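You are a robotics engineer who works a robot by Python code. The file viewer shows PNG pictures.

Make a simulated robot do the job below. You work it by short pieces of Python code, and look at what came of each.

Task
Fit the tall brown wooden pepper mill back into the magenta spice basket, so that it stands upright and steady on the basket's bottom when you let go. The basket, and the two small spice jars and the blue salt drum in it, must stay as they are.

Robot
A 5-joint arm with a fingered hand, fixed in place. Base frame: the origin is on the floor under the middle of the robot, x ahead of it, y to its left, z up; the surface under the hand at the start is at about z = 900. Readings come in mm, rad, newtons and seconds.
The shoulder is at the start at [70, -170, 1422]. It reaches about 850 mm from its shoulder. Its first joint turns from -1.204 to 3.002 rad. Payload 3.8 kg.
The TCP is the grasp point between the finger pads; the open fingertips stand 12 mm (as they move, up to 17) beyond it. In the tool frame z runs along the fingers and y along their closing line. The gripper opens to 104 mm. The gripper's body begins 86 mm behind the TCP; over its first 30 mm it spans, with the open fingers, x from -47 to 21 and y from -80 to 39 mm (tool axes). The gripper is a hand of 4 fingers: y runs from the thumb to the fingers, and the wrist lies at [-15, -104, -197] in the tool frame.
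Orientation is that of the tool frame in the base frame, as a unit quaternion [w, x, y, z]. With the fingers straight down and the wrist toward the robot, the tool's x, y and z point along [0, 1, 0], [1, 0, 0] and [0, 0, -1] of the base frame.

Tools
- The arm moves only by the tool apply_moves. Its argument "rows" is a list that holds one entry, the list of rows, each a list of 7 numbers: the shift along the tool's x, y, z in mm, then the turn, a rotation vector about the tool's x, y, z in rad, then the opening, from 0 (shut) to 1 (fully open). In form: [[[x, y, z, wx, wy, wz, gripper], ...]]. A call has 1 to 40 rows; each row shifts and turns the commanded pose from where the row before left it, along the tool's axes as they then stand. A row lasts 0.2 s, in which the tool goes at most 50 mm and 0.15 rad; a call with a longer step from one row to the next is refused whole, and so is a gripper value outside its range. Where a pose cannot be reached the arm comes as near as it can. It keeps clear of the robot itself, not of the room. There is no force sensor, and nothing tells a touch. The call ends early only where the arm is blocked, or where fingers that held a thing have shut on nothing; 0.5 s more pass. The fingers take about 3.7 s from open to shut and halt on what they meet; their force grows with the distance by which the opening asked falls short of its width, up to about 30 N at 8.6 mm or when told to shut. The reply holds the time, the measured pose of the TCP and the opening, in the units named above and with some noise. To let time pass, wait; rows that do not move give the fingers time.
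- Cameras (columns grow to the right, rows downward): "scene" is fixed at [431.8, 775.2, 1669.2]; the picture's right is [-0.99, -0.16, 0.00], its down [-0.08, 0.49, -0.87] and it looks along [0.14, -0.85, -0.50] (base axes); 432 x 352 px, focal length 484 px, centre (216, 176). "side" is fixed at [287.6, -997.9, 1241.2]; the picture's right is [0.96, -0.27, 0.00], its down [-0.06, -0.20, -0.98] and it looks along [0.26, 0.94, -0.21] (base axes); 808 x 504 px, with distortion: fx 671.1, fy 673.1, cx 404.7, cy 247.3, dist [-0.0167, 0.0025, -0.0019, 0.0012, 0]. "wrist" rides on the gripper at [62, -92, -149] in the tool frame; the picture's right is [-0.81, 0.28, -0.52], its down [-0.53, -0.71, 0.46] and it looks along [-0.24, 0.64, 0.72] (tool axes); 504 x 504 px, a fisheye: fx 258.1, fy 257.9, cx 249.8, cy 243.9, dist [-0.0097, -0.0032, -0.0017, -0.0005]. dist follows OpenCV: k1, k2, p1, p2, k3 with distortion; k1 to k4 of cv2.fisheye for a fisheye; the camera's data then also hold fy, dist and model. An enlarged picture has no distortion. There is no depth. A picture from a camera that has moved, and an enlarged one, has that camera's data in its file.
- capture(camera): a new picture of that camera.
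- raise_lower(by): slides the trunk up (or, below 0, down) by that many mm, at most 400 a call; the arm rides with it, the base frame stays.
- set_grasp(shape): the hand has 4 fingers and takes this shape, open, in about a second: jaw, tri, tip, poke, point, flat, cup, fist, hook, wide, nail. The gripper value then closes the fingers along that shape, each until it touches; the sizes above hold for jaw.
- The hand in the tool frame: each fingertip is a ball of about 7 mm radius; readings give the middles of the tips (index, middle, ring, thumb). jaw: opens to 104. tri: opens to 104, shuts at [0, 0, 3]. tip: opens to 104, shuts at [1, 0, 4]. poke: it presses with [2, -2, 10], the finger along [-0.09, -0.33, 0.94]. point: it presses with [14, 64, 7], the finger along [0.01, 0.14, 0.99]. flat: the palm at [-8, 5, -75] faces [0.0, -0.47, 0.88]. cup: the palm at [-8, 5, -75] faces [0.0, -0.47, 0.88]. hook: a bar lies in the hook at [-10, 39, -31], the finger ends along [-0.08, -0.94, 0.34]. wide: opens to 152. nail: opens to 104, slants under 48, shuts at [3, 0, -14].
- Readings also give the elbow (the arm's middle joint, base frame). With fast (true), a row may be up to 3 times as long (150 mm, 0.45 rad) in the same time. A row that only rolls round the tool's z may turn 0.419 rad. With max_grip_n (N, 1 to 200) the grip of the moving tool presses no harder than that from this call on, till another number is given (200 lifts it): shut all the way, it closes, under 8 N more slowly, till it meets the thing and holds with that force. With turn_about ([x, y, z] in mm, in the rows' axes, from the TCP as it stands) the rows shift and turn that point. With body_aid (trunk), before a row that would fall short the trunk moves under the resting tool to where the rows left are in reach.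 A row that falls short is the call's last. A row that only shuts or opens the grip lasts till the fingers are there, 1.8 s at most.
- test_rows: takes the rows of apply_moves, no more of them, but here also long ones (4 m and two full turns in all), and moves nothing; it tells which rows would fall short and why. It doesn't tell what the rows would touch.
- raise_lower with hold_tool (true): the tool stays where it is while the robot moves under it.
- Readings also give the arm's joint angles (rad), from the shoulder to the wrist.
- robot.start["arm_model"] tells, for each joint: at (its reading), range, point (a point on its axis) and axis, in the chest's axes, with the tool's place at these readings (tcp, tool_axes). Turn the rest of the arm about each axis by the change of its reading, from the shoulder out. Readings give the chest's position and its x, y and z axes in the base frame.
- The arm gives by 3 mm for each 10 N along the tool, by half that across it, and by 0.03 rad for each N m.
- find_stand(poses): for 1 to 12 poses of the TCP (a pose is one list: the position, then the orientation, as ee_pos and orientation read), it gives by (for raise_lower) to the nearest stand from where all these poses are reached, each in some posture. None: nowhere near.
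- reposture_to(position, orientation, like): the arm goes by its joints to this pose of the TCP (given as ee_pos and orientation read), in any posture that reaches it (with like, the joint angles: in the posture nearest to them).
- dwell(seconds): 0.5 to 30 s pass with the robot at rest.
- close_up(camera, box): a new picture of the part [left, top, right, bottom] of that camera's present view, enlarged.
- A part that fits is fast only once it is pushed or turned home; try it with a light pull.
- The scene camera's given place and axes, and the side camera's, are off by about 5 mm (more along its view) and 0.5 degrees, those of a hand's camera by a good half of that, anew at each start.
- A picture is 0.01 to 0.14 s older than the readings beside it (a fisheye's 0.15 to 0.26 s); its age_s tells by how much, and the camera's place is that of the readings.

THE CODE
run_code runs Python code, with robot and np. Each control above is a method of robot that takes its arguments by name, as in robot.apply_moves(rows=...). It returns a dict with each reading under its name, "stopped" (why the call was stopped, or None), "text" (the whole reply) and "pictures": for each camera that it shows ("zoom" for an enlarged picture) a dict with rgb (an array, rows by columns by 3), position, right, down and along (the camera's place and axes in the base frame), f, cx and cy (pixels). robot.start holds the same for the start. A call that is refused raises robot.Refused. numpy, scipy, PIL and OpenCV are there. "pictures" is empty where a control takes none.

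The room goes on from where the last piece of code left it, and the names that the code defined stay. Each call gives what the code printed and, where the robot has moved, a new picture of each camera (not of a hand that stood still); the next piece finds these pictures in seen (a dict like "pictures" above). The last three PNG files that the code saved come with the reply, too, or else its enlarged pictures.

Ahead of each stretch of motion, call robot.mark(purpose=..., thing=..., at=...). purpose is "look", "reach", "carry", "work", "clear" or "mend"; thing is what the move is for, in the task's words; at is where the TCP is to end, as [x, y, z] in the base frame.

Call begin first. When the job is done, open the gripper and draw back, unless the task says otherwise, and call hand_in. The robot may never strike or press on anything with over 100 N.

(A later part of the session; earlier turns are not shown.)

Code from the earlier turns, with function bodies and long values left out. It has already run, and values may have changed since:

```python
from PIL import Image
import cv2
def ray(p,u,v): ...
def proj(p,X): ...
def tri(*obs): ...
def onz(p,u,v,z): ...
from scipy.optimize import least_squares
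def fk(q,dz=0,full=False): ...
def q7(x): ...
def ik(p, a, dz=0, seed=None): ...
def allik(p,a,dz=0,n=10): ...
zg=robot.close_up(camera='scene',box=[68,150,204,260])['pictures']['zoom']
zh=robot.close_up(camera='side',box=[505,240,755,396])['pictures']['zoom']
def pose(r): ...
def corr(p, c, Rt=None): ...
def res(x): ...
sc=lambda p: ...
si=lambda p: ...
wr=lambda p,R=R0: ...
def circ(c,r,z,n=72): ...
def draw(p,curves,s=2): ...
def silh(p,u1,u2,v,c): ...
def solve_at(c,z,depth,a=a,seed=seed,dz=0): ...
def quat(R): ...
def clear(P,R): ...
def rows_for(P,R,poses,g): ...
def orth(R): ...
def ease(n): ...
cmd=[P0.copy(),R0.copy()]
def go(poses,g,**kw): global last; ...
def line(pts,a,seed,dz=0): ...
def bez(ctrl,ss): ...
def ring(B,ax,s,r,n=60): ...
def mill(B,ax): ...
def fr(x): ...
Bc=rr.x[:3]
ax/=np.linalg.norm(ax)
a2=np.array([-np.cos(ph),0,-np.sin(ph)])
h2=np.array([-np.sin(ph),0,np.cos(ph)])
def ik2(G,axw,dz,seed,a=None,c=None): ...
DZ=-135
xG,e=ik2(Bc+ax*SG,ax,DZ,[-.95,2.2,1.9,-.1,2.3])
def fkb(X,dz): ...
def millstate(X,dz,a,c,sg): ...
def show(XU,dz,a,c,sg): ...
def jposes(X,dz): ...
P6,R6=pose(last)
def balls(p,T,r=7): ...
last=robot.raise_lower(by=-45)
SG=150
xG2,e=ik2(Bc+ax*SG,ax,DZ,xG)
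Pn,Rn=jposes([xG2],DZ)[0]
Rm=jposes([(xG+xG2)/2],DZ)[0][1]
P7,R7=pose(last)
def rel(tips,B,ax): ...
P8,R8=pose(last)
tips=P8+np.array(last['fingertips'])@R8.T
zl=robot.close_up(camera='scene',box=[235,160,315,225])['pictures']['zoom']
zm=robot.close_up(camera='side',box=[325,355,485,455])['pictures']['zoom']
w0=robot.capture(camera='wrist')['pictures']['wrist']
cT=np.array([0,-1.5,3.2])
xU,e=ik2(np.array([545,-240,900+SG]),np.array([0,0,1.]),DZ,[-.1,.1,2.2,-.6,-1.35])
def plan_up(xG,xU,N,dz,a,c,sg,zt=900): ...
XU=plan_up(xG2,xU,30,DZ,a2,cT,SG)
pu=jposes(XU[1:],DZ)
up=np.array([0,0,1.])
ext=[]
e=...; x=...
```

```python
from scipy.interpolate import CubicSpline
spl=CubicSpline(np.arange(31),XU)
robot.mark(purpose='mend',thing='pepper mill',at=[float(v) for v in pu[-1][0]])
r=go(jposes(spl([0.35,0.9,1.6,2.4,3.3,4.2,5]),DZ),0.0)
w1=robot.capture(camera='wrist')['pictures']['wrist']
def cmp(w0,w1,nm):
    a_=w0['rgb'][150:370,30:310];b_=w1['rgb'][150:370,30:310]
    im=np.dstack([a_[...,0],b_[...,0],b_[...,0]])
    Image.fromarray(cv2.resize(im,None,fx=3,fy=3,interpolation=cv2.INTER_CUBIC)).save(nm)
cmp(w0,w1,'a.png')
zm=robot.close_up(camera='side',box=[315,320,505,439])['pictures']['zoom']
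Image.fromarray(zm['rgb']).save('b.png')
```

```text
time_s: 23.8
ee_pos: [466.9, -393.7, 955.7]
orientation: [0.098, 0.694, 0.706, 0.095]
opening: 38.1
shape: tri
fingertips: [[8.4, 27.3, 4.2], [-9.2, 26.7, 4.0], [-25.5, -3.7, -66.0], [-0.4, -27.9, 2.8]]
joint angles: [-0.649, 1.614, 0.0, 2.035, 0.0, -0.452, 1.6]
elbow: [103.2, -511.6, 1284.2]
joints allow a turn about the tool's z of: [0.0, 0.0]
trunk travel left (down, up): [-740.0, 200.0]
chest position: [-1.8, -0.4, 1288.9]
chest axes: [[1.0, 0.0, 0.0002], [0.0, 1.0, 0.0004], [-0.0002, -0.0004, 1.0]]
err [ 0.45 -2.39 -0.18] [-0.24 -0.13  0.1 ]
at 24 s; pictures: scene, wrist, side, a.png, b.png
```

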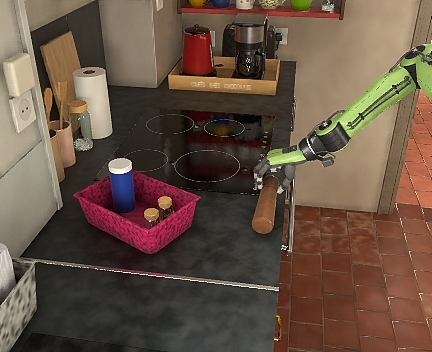

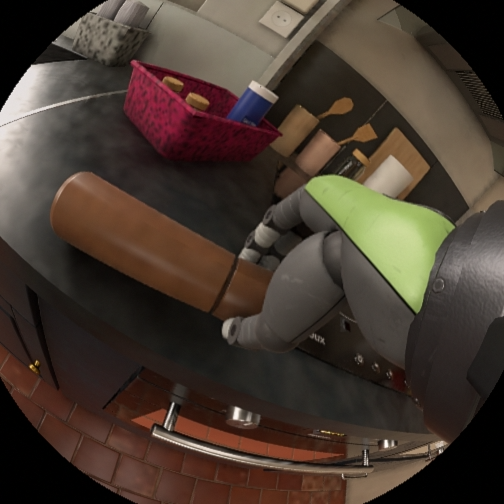

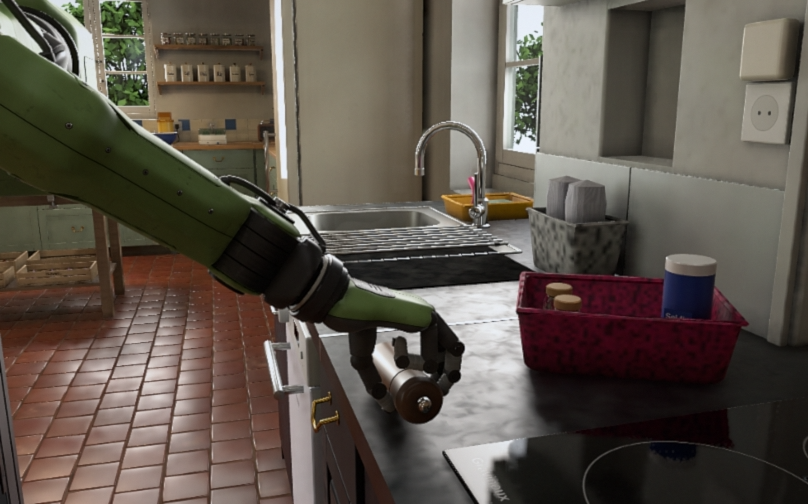

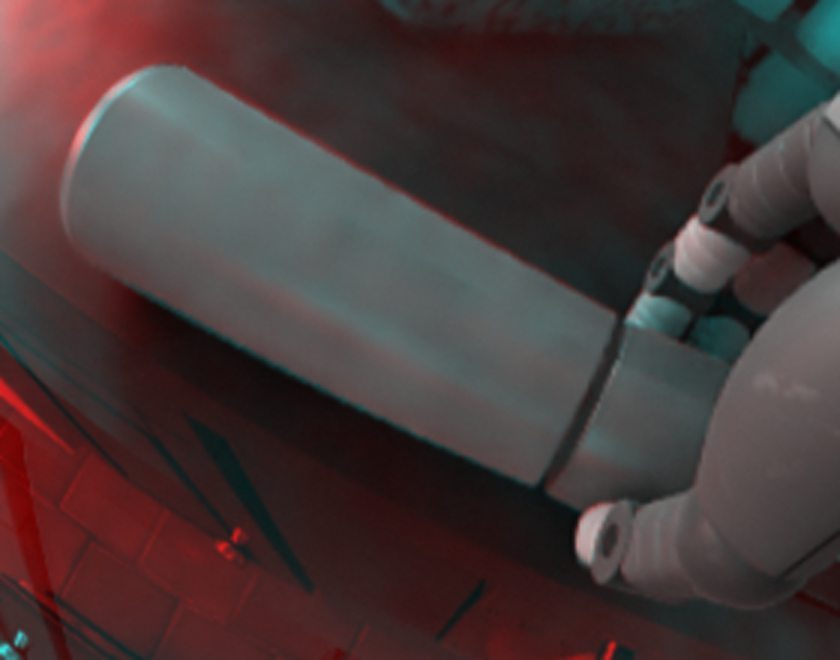

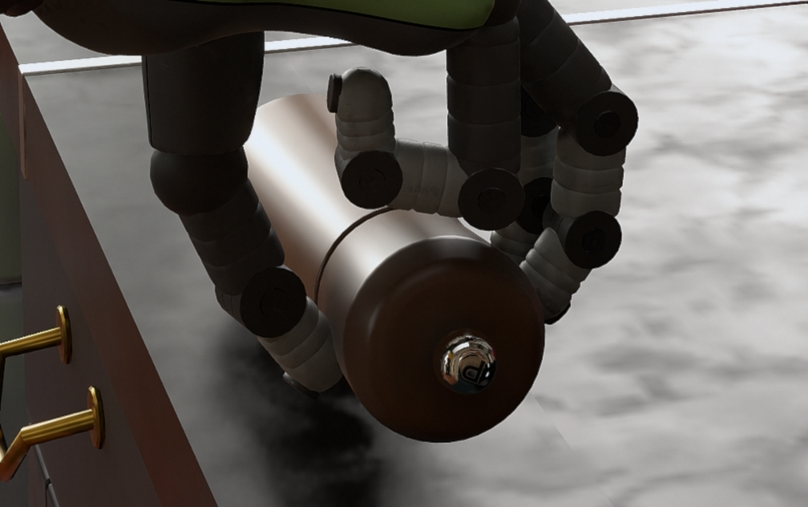

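```python
def lifted(x,h):
    P,R,A,B,low=millstate(x[None],DZ,a2,cT,SG)
    if h==0:return x
    y,e=ik2(B[0]+A[0]*SG+[0,0,h],A[0],DZ,x);assert e<0.3;return y
ts=5+25*(0.6*np.linspace(0,1,27)[1:]+0.4*ease(26))
Xs=np.array([lifted(spl(t),0 if t<16 else 9*((t-16)/14)**2.5) for t in ts])
print(millstate(Xs,DZ,a2,cT,SG)[4])
r=go(jposes(Xs,DZ),0.0)
w2=robot.capture(camera='wrist')['pictures']['wrist'];cmp(w0,w2,'a.png')
P9,R9=pose(last)
A=R9@a2;B=P9+R9@cT-A*SG;print(B,A)
zm=robot.close_up(camera='side',box=[320,205,560,400])['pictures']['zoom']
zl=robot.close_up(camera='scene',box=[180,150,295,244])['pictures']['zoom']
for nm,p in(('b',sc(zl)),('c',si(zm))):
    Image.fromarray(draw(p,mill(B,A))).save(nm+'.png')
```

```text
[900.05 900.04 900.03 900.02 900.01 900.01 900.   900.01 899.99 900.   900.   900.   900.03 900.13 900.32 900.6  900.99 901.5  902.12 902.86 903.7  904.64
 905.65 906.73 907.85 908.97]
time_s: 29.6
ee_pos: [543.0, -237.8, 1059.4]
orientation: [0.607, 0.254, 0.723, -0.21]
opening: 36.8
shape: tri
fingertips: [[8.4, 27.3, 4.2], [-9.2, 26.7, 4.0], [-25.5, -3.7, -66.0], [-0.4, -27.9, 2.8]]
joint angles: [-0.026, 0.171, 0.0, 2.286, 0.0, -0.827, -1.29]
elbow: [93.2, -229.4, 954.9]
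joints allow a turn about the tool's z of: [0.0, 0.0]
trunk travel left (down, up): [-740.0, 200.0]
chest position: [-1.5, -0.6, 1288.8]
chest axes: [[1.0, 0.0, -0.0001], [0.0, 1.0, 0.0006], [0.0001, -0.0006, 1.0]]
err [-0.47 -0.94 -0.16] [ 0.25 -0.12  0.05]
[ 544.84 -240.28  908.84] [-0. -0.  1.]
at 30 s; pictures: scene, wrist, side, a.png, b.png, c.png
```

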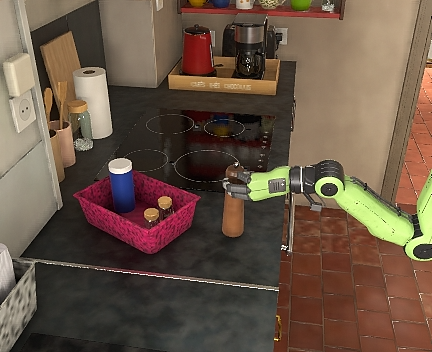

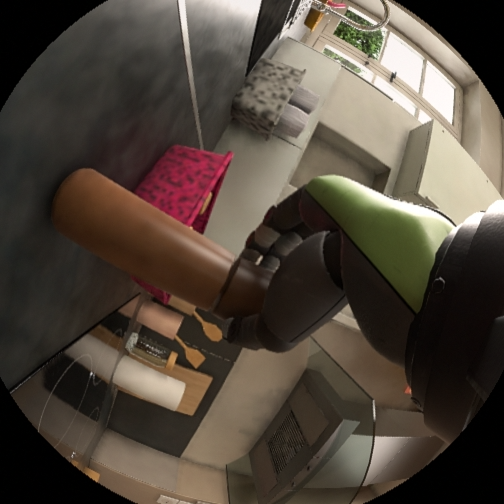

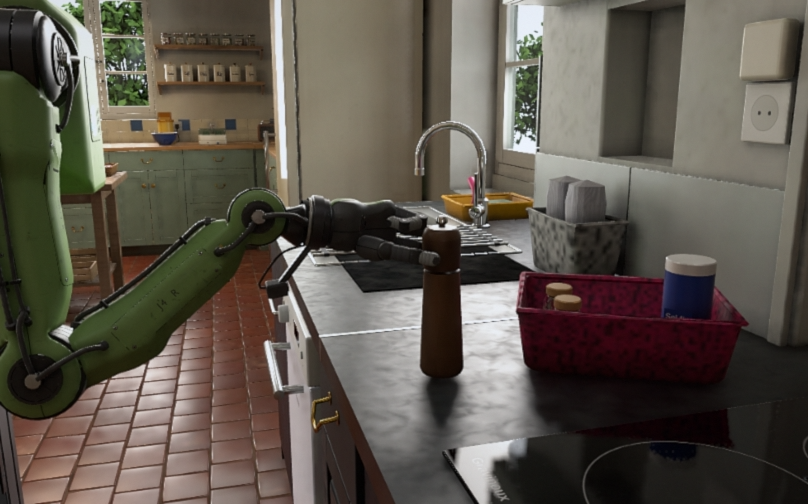

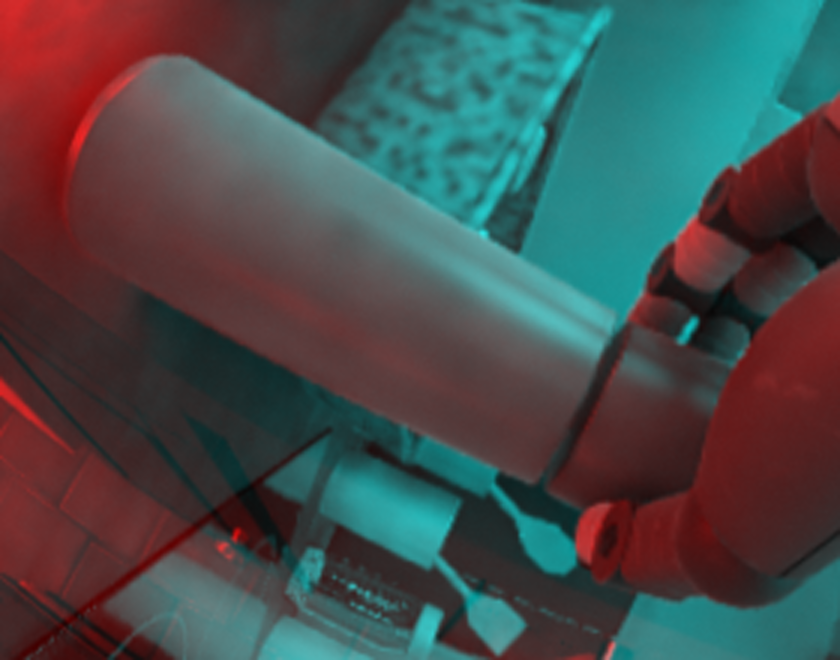

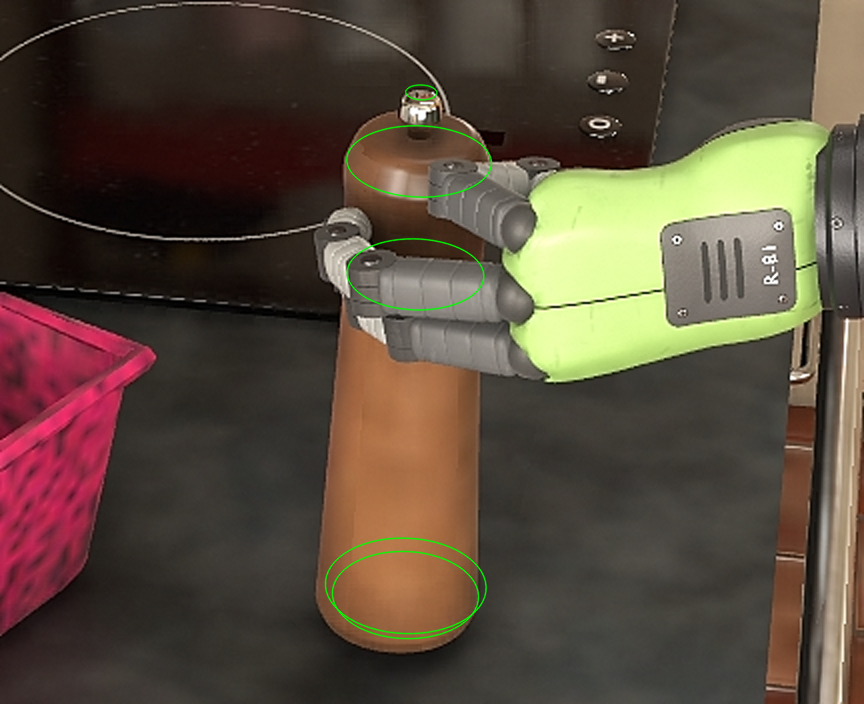

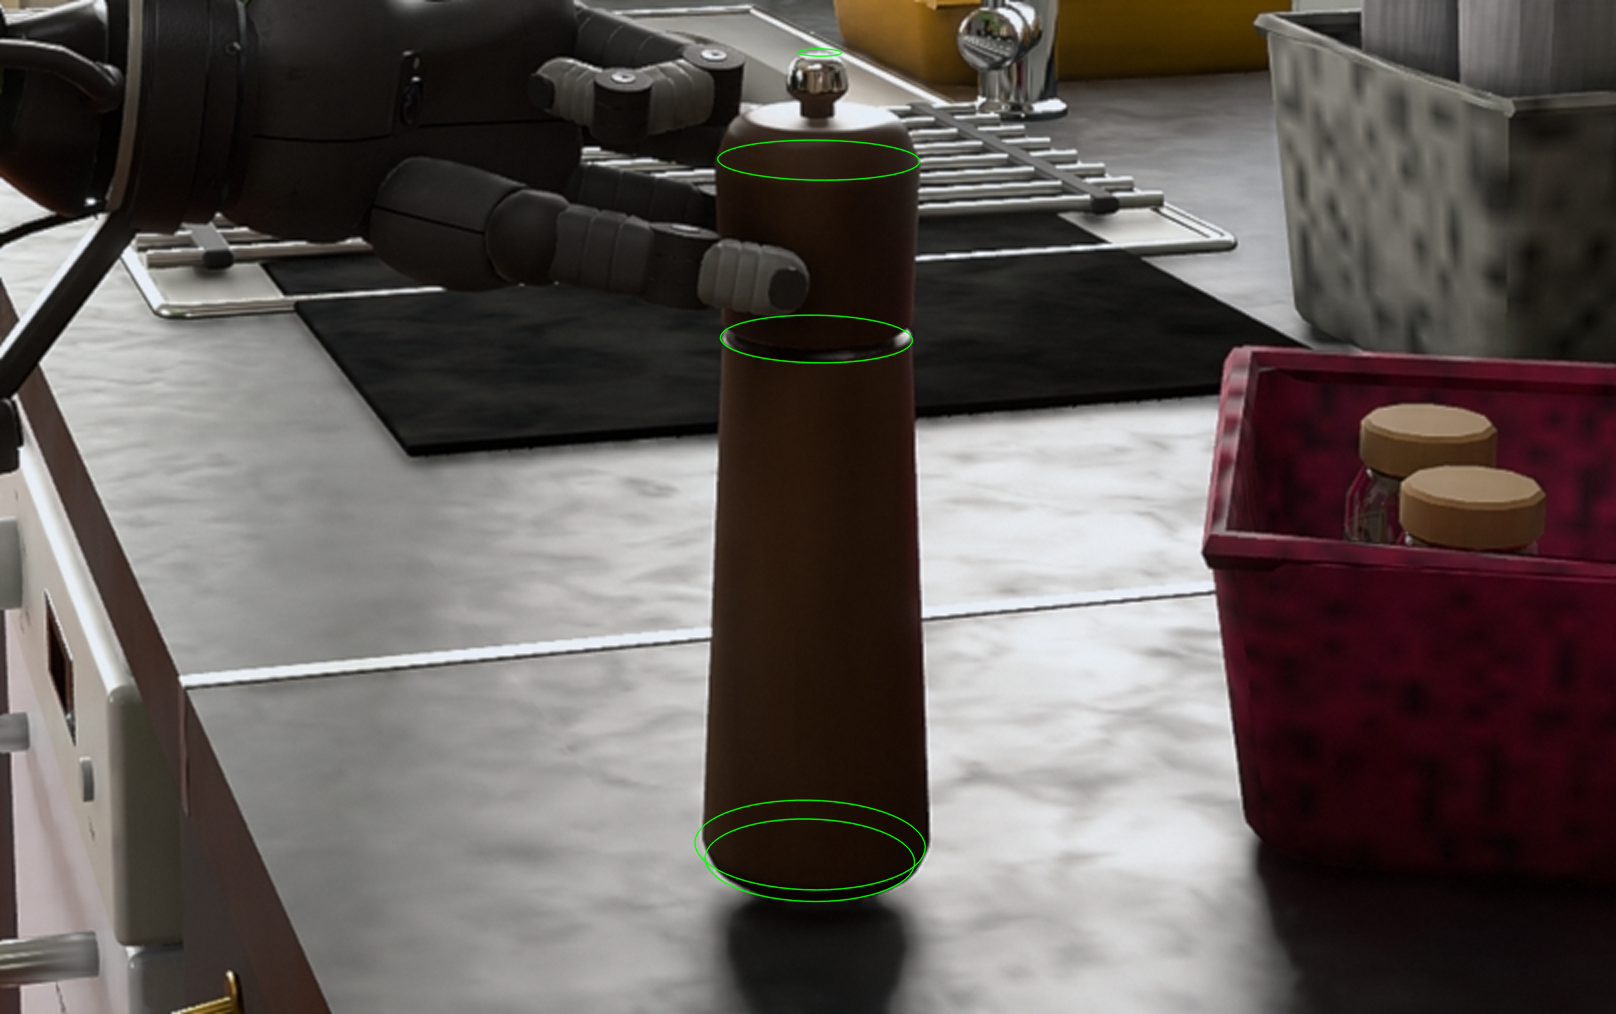

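```python
At=A+np.array([-2.5,-4.5,0])/199;At/=np.linalg.norm(At)
Bt=B+[2.5,4.5,-1.5];SG3=151.5
a3=R9.T@At;c3=R9.T@(Bt+At*SG3-P9);print(a3*100,c3)
T=np.array([810,-218.5])
# path of the foot's centre
way=np.array([[547,-236,907.5],[549,-236,950],[562,-235,997],[605,-233,1022],[690,-227,1026],[765,-221,1024],[801,-219,1015],[809.5,-218.5,998],[810,-218.5,985]])
d=np.r_[0,np.cumsum(np.linalg.norm(np.diff(way,axis=0),axis=1)**0.8)]
from scipy.interpolate import PchipInterpolator
cs=PchipInterpolator(d/d[-1],way)
ss=ease(26);x=Xs[-1];Xc=[]
for s in ss:
    k=min(1,s*3);Aw=At*(1-k)+up*k;Aw/=np.linalg.norm(Aw)
    x,e=ik2(cs(s)+Aw*SG3,Aw,DZ,x,a3,c3);assert e<0.3;Xc.append(x)
print(cs(ss).round())
xT,e=ik2(np.r_[T,905+SG3],up,DZ,x,a3,c3);PT_=fk(q7(xT),DZ)[0]
pc=jposes(Xc,DZ)
t=robot.test_rows(rows=[rows_for(cmd[0],cmd[1],pc+jposes([xT],DZ),0.0)]);print(t['text'])
if 'every row is in reach' in t['text']:
    robot.mark(purpose='carry',thing='pepper mill',at=[float(v) for v in PT_])
    r=go(pc,0.0)
    w3=robot.capture(camera='wrist')['pictures']['wrist'];cmp(w2,w3,'a.png')
    Pa,Ra=pose(last);A=Ra@a3;B=Pa+Ra@c3-A*SG3;print(B,A*100)
    zm=robot.close_up(camera='side',box=[500,130,780,330])['pictures']['zoom']
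    zl=robot.close_up(camera='scene',box=[55,120,205,250])['pictures']['zoom']
    for nm,p in(('b',sc(zl)),('c',si(zm))):
        Image.fromarray(draw(p,mill(B,A)+[circ(T,28,905)])).save(nm+'.png')
```

```text
[-98.52  -2.55 -16.94] [ 0.11 -0.29  3.02]
[[ 547. -236.  913.]
 [ 547. -236.  921.]
 [ 548. -236.  930.]
 [ 548. -236.  941.]
 [ 549. -236.  954.]
 [ 552. -236.  969.]
 [ 556. -235.  984.]
 [ 562. -235.  998.]
 [ 574. -234. 1009.]
 [ 591. -234. 1018.]
 [ 609. -233. 1022.]
 [ 629. -232. 1024.]
 [ 650. -230. 1025.]
 [ 671. -228. 1026.]
 [ 692. -227. 1026.]
 [ 713. -225. 1026.]
 [ 732. -224. 1025.]
 [ 751. -222. 1025.]
 [ 767. -221. 1024.]
 [ 783. -220. 1022.]
 [ 796. -219. 1018.]
 [ 804. -219. 1012.]
 [ 808. -219. 1003.]
 [ 810. -218.  996.]
 [ 810. -218.  990.]
 [ 810. -218.  985.]]
every row is in reach
fingertips at the last pose, as now bent (base frame): [[827.0, -198.0, 1048.0], [830.0, -199.0, 1065.0], [759.0, -182.0, 1093.0], [794.0, -241.0, 1057.0]]
time_s: 35.2
ee_pos: [809.7, -218.3, 1136.1]
orientation: [0.606, 0.245, 0.724, -0.22]
opening: 35.9
shape: tri
fingertips: [[8.4, 27.3, 4.2], [-9.2, 26.7, 4.0], [-25.5, -3.7, -66.0], [-0.4, -27.9, 2.8]]
joint angles: [0.796, 0.021, 0.0, 1.295, 0.0, -0.67, -1.47]
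elbow: [334.4, -176.8, 1071.9]
joints allow a turn about the tool's z of: [0.175, -0.349]
trunk travel left (down, up): [-740.0, 200.0]
chest position: [1.2, -0.8, 1288.4]
chest axes: [[1.0, 0.0, -0.0005], [0.0, 1.0, 0.0003], [0.0005, -0.0003, 1.0]]
err [ 1.83 -1.87 -1.01] [ 0.14 -0.18 -0.26]
[ 812.29 -220.    983.99] [ -0.31  -0.25 100.  ]
at 35 s; pictures: scene, wrist, side, a.png, b.png, c.png
```

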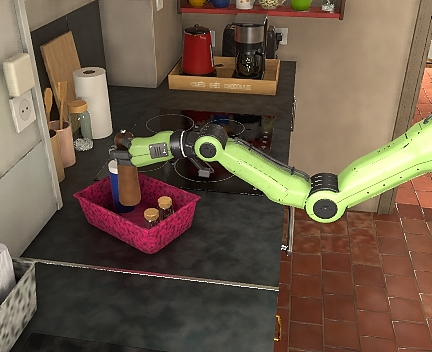

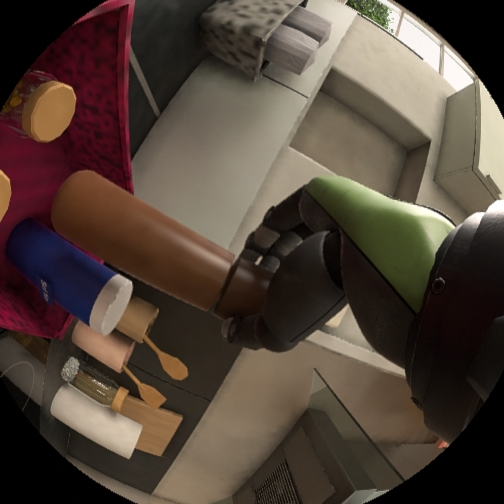

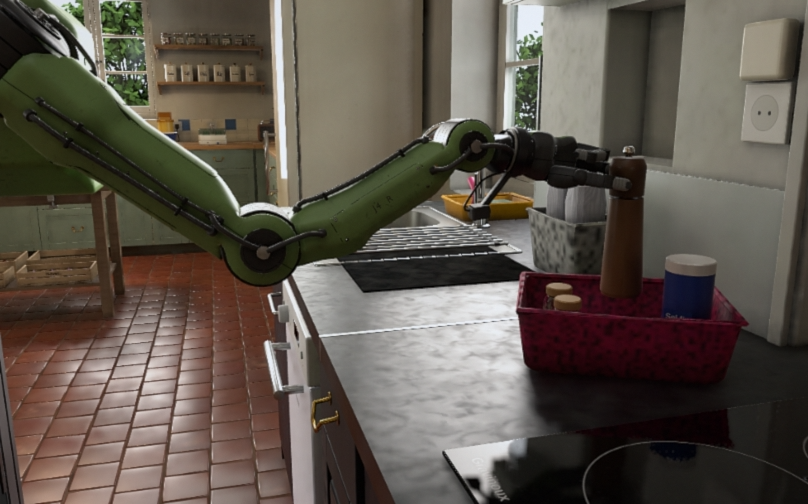

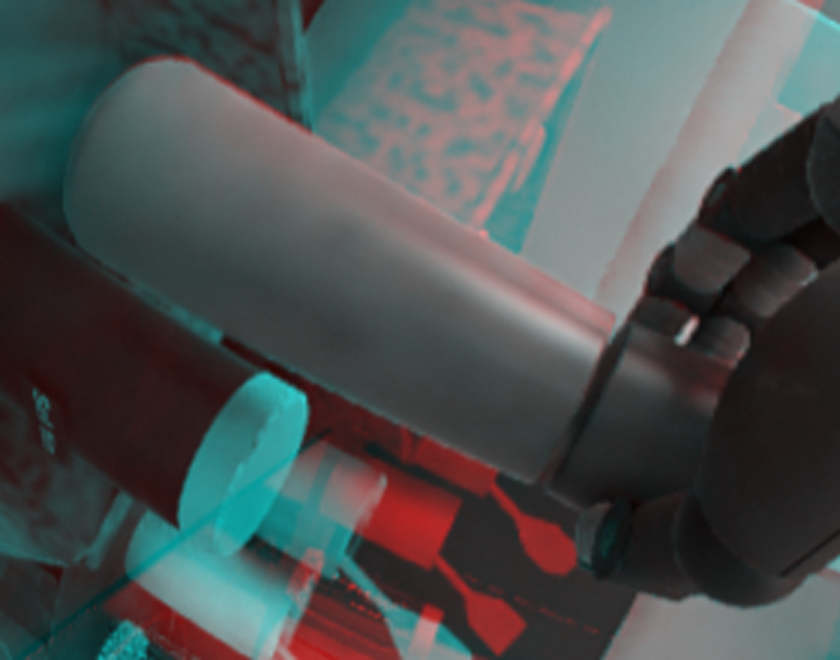

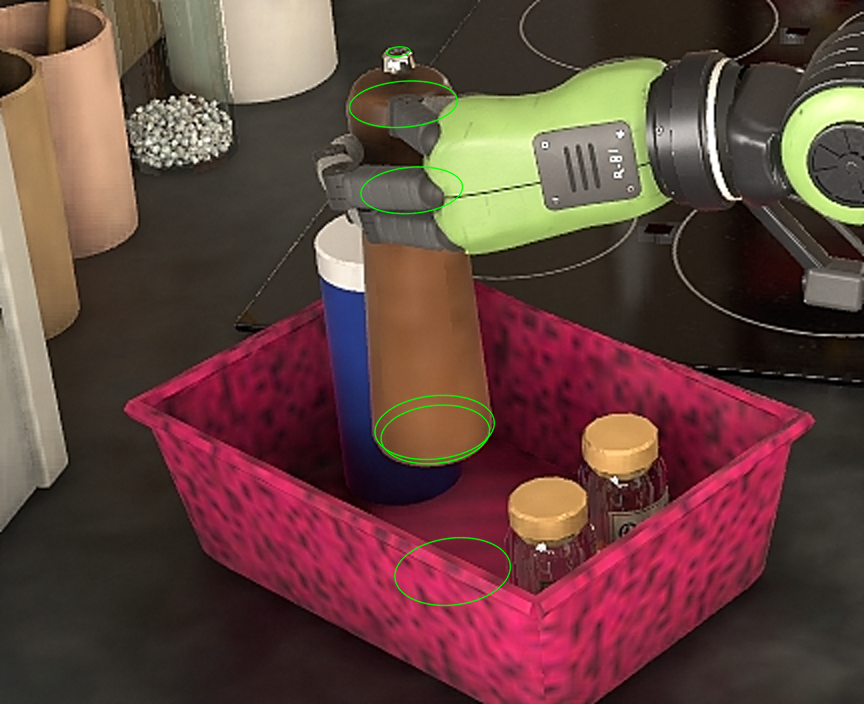

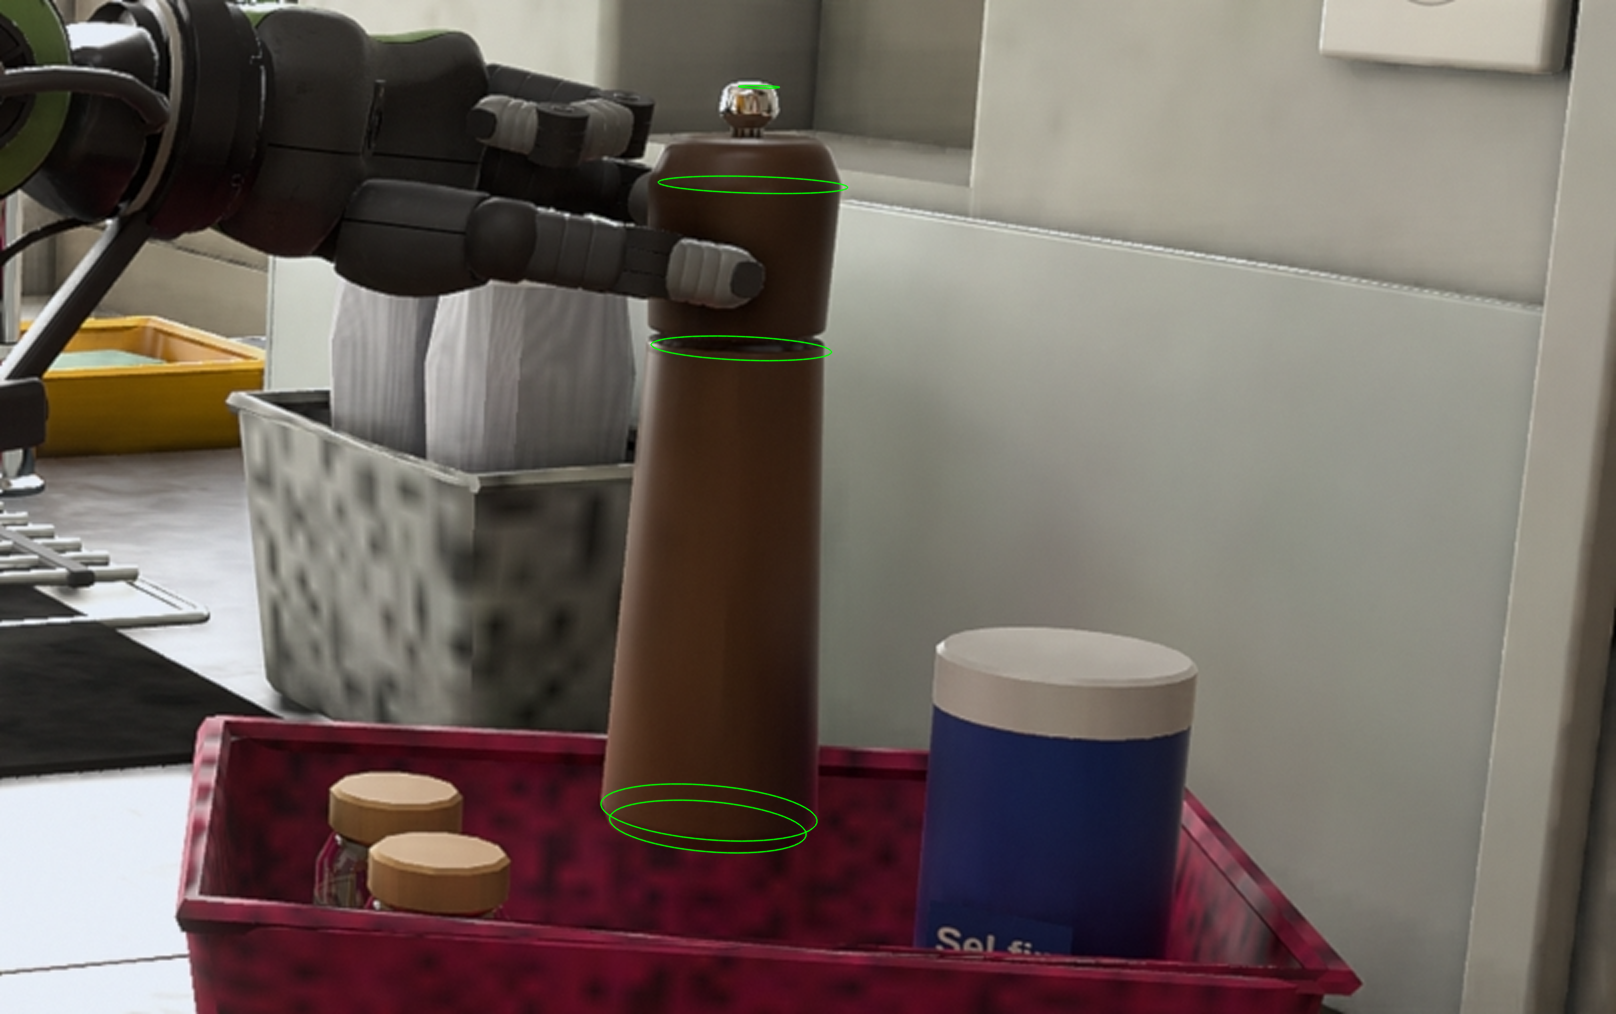

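```python
x=Xc[-1];Xd=[]
zs=[980,970,957,944,932,922,915,910,907,905,904]
for i,z in enumerate(zs):
    k=min(1,(i+1)/5);Aw=np.array([0.012*k,0.003*k,1]);Aw/=np.linalg.norm(Aw)
    x,e=ik2(np.r_[T+np.array([-2,1])*k,z]+Aw*SG3,Aw,DZ,x,a3,c3);Xd.append(x)
r=go(jposes(Xd,DZ),0.0)
w4=robot.capture(camera='wrist')['pictures']['wrist'];cmp(w3,w4,'a.png')
Pb,Rb=pose(last);A=Rb@a3;B=Pb+Rb@c3-A*SG3;print(B,A*100)
zm=robot.close_up(camera='side',box=[460,180,760,390])['pictures']['zoom']
zl=robot.close_up(camera='scene',box=[65,135,215,265])['pictures']['zoom']
for nm,p in(('b',sc(zl)),('c',si(zm))):
    Image.fromarray(draw(p,mill(B,A))).save(nm+'.png')
```

```text
time_s: 37.8
ee_pos: [808.5, -215.2, 1056.5]
orientation: [0.606, 0.239, 0.726, -0.22]
opening: 35.9
shape: tri
fingertips: [[8.4, 27.3, 4.2], [-9.2, 26.7, 4.0], [-25.5, -3.7, -66.0], [-0.4, -27.9, 2.8]]
joint angles: [0.714, 0.017, 0.0, 1.168, 0.0, -0.466, -1.48]
elbow: [311.5, -173.1, 1050.0]
joints allow a turn about the tool's z of: [0.0, -0.175]
trunk travel left (down, up): [-740.0, 200.0]
chest position: [0.8, -0.7, 1288.5]
chest axes: [[1.0, 0.0, -0.0002], [0.0, 1.0, 0.0002], [0.0002, -0.0002, 1.0]]
err [ 0.81 -0.22  0.38] [-0.05 -0.57  0.08]
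[ 810.34 -217.85  904.39] [  0.2    0.39 100.  ]
at 38 s; pictures: scene, wrist, side, a.png, b.png, c.png
```

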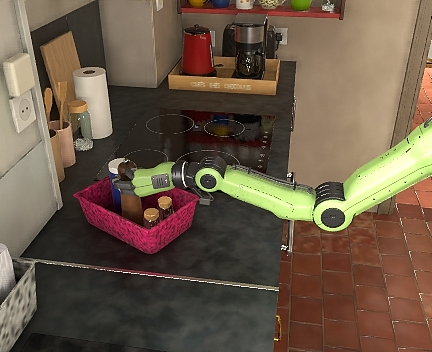

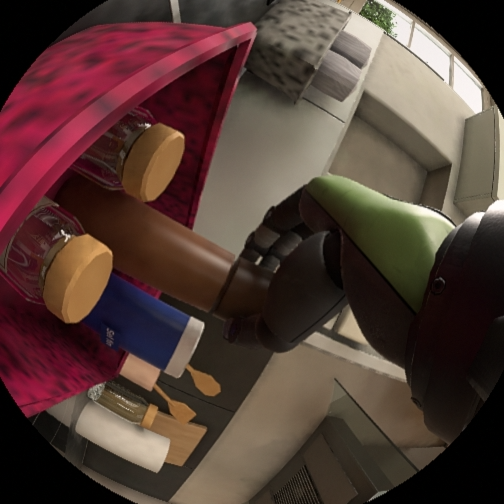

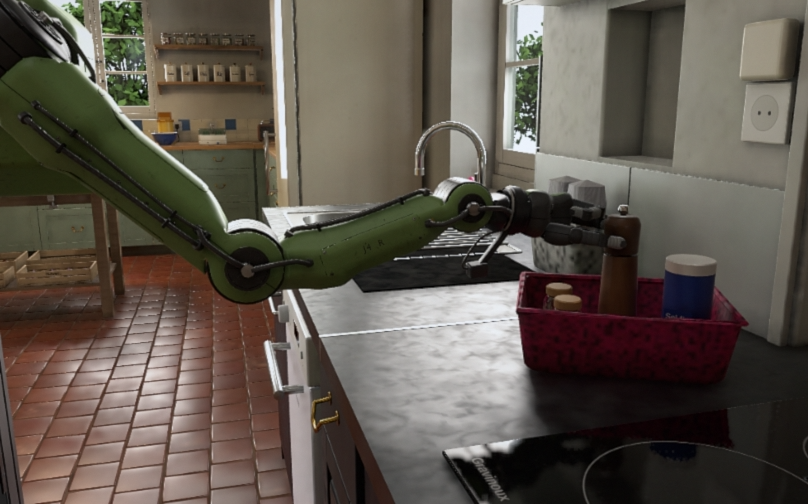

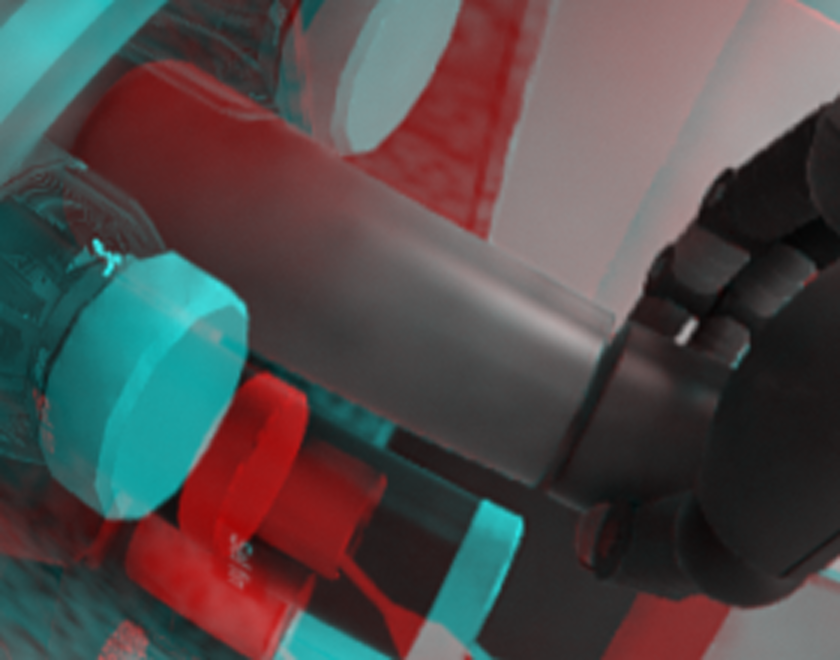

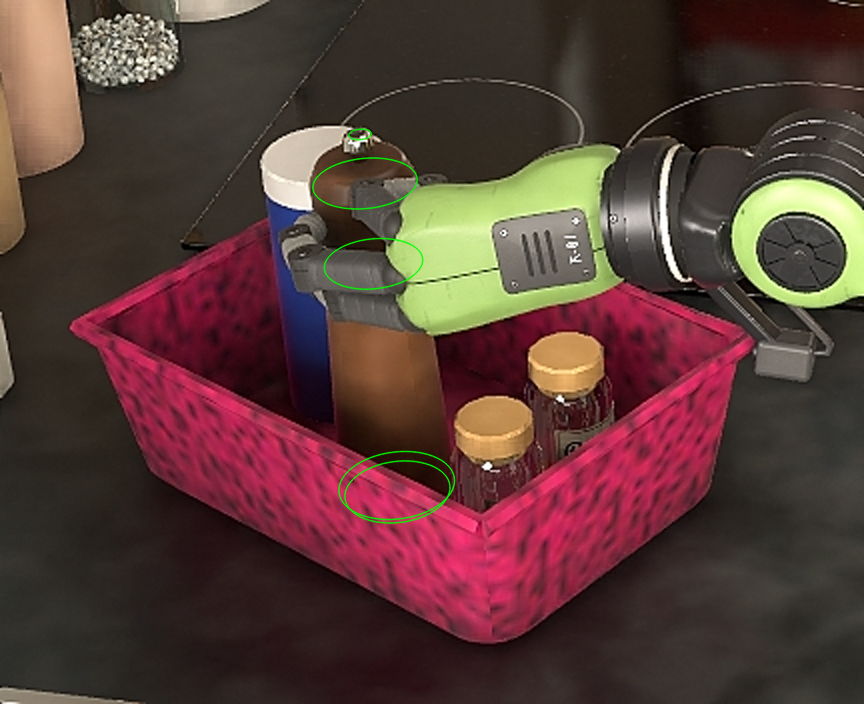

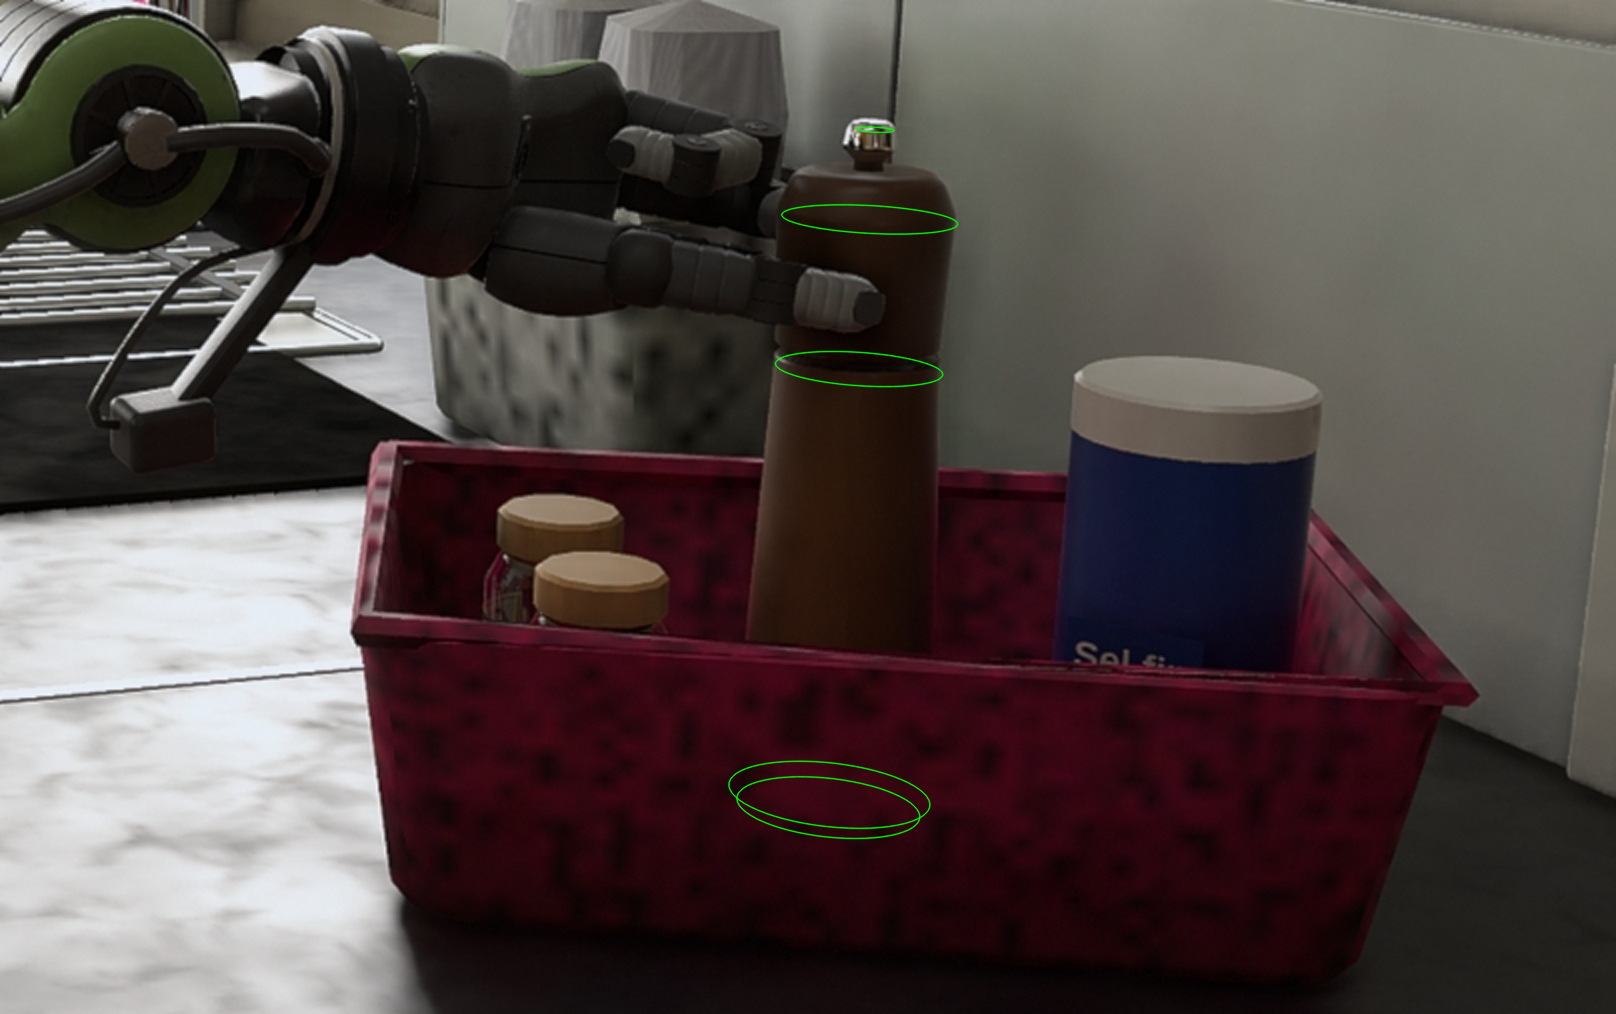

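```python
hd=cmd[1]@h2;hd[2]=0;hd/=np.linalg.norm(hd)
G0=cmd[0]+cmd[1]@c3
pts=bez([G0,G0+45*hd+[0,0,8],G0+85*hd+[0,0,40],[660,-175,1160]],ease(13))
x=Xd[-1];Xr=[]
for G in pts:
    x,e=ik2(G,Aw,DZ,x,a3,c3);assert e<0.3;Xr.append(x)
pr=jposes(Xr,DZ)
tp=np.array([[9,48,4],[-9,48,4],[0,-48,3],[-28,6,-38]])
print([(np.linalg.norm((P+tp@R.T)[:,:2]-T,axis=1)-31).round().tolist() for P,R in pr[:6]])
t=robot.test_rows(rows=[rows_for(cmd[0],cmd[1],pr,0.8)]);print(t['text'])
if 'every row is in reach' in t['text']:
    robot.mark(purpose='clear',thing='pepper mill',at=[float(v) for v in pr[-1][0]])
    r=go([(cmd[0].copy(),cmd[1].copy())],0.8)
    if r['opening']>70:
        r=go(pr,0.8)
zm=robot.close_up(camera='side',box=[460,180,760,390])['pictures']['zoom']
zl=robot.close_up(camera='scene',box=[68,150,204,260])['pictures']['zoom']
```

```text
[[18.0, 19.0, 16.0, 2.0], [19.0, 21.0, 17.0, -6.0], [22.0, 24.0, 20.0, -13.0], [25.0, 27.0, 24.0, -20.0], [26.0, 29.0, 27.0, -24.0], [24.0, 26.0, 30.0, -26.0]]
every row is in reach
fingertips at the last pose, as now bent (base frame): [[675.0, -153.0, 1151.0], [678.0, -154.0, 1168.0], [607.0, -141.0, 1197.0], [645.0, -198.0, 1161.0]]
time_s: 39.3
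ee_pos: [808.2, -214.8, 1058.5]
orientation: [0.602, 0.238, 0.729, -0.222]
opening: 85.0
shape: tri
fingertips: [[7.6, 48.4, 4.2], [-9.1, 47.6, 4.0], [-24.7, -6.9, -56.0], [0.5, -49.9, 3.3]]
joint angles: [0.714, 0.017, 0.0, 1.171, 0.0, -0.48, -1.48]
elbow: [314.4, -176.1, 1050.8]
joints allow a turn about the tool's z of: [0.0, -0.175]
trunk travel left (down, up): [-740.0, 200.0]
chest position: [0.7, -0.7, 1288.4]
chest axes: [[1.0, 0.0, -0.0001], [0.0, 1.0, 0.0001], [0.0001, -0.0001, 1.0]]
err [0.51 0.18 2.38] [-0.1   0.05  0.  ]
time_s: 42.5
ee_pos: [656.8, -173.4, 1163.2]
orientation: [0.609, 0.215, 0.736, -0.201]
opening: 83.9
shape: tri
fingertips: [[7.6, 48.4, 4.2], [-9.1, 47.6, 4.0], [-24.5, -6.8, -55.2], [0.6, -48.8, 1.9]]
joint angles: [0.478, -0.084, 0.0, 2.046, 0.0, -1.117, -1.564]
elbow: [252.7, -141.8, 1002.8]
joints allow a turn about the tool's z of: [0.175, -0.175]
trunk travel left (down, up): [-740.0, 200.0]
chest position: [1.0, -0.9, 1288.4]
chest axes: [[1.0, 0.0, -0.0004], [0.0, 1.0, 0.0003], [0.0004, -0.0003, 1.0]]
err [-0.94 -0.32  2.57] [ 0.01 -0.06  0.06]
at 43 s; pictures: scene, wrist, side, 093_zoom.png, 094_zoom.png
```

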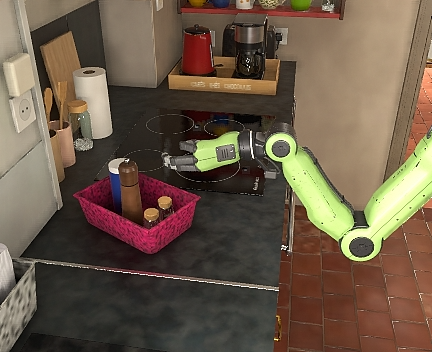

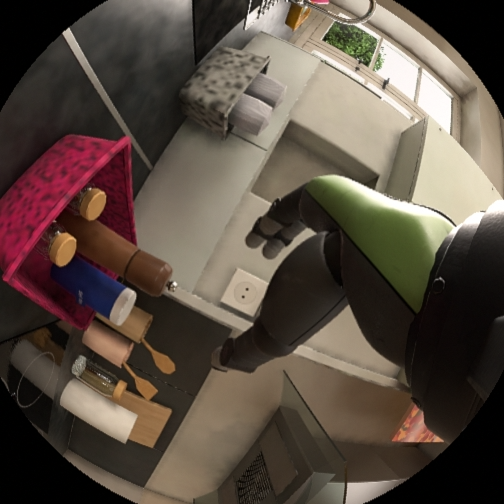

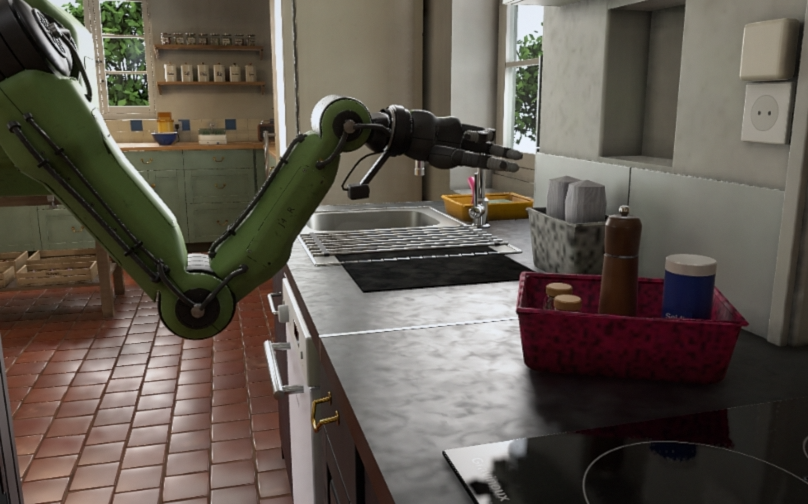

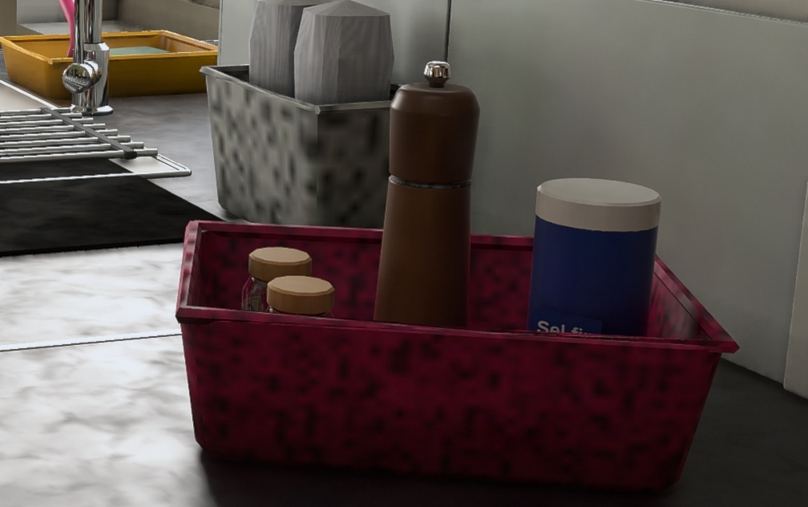

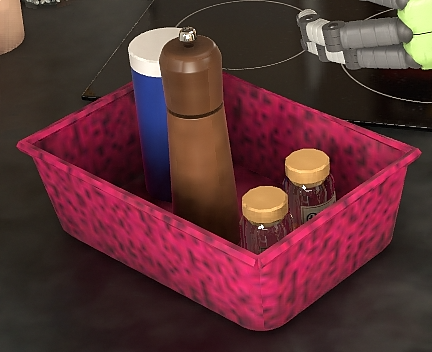

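```python
K,e=tri((sc(zl),188,31),(si(zm),437,63));print('knob',K,e)
Gv,e=tri((sc(zl),195.5,104),(si(zm),430,181));print('groove',Gv,e)
for P,R in pr[:7]:
    k=P+R@[-28,6,-38];print(np.linalg.norm(k[:2]-K[:2]).round(),(k[2]+2.4-(K[2]-199.3)).round())
Bf=K-[0,0,199.3]
Pe,Re=pose(last)
zw=robot.close_up(camera='wrist',box=[20,165,190,335])['pictures']['zoom']
zh2=robot.close_up(camera='side',box=[505,240,755,396])['pictures']['zoom']
Image.fromarray(draw(si(zm),mill(Bf,up)+[ring(Bf,up,70,25.2)])).save('a.png')
d1=np.abs(zl['rgb'].astype(int)-zg['rgb']).clip(0,85).astype(np.uint8)*3
Image.fromarray(np.hstack([draw(sc(zl),mill(Bf,up)+[ring(Bf,up,70,25.2)]),cv2.resize(d1,None,fx=2,fy=2)])).save('b.png')
d2=np.abs(zh2['rgb'].astype(int)-zh['rgb']).clip(0,85).astype(np.uint8)*3
Image.fromarray(np.hstack([d2[:504],zw['rgb']])).save('c.png')
```

```text
knob [ 809.7 -217.9 1104.7] [0.2, 0.2]
groove [ 809.9 -219.3 1037.8] [0.2, 0.2]
32.0 188.0
25.0 190.0
17.0 193.0
10.0 198.0
7.0 205.0
4.0 213.0
10.0 224.0
at 43 s; pictures: a.png, b.png, c.png
```

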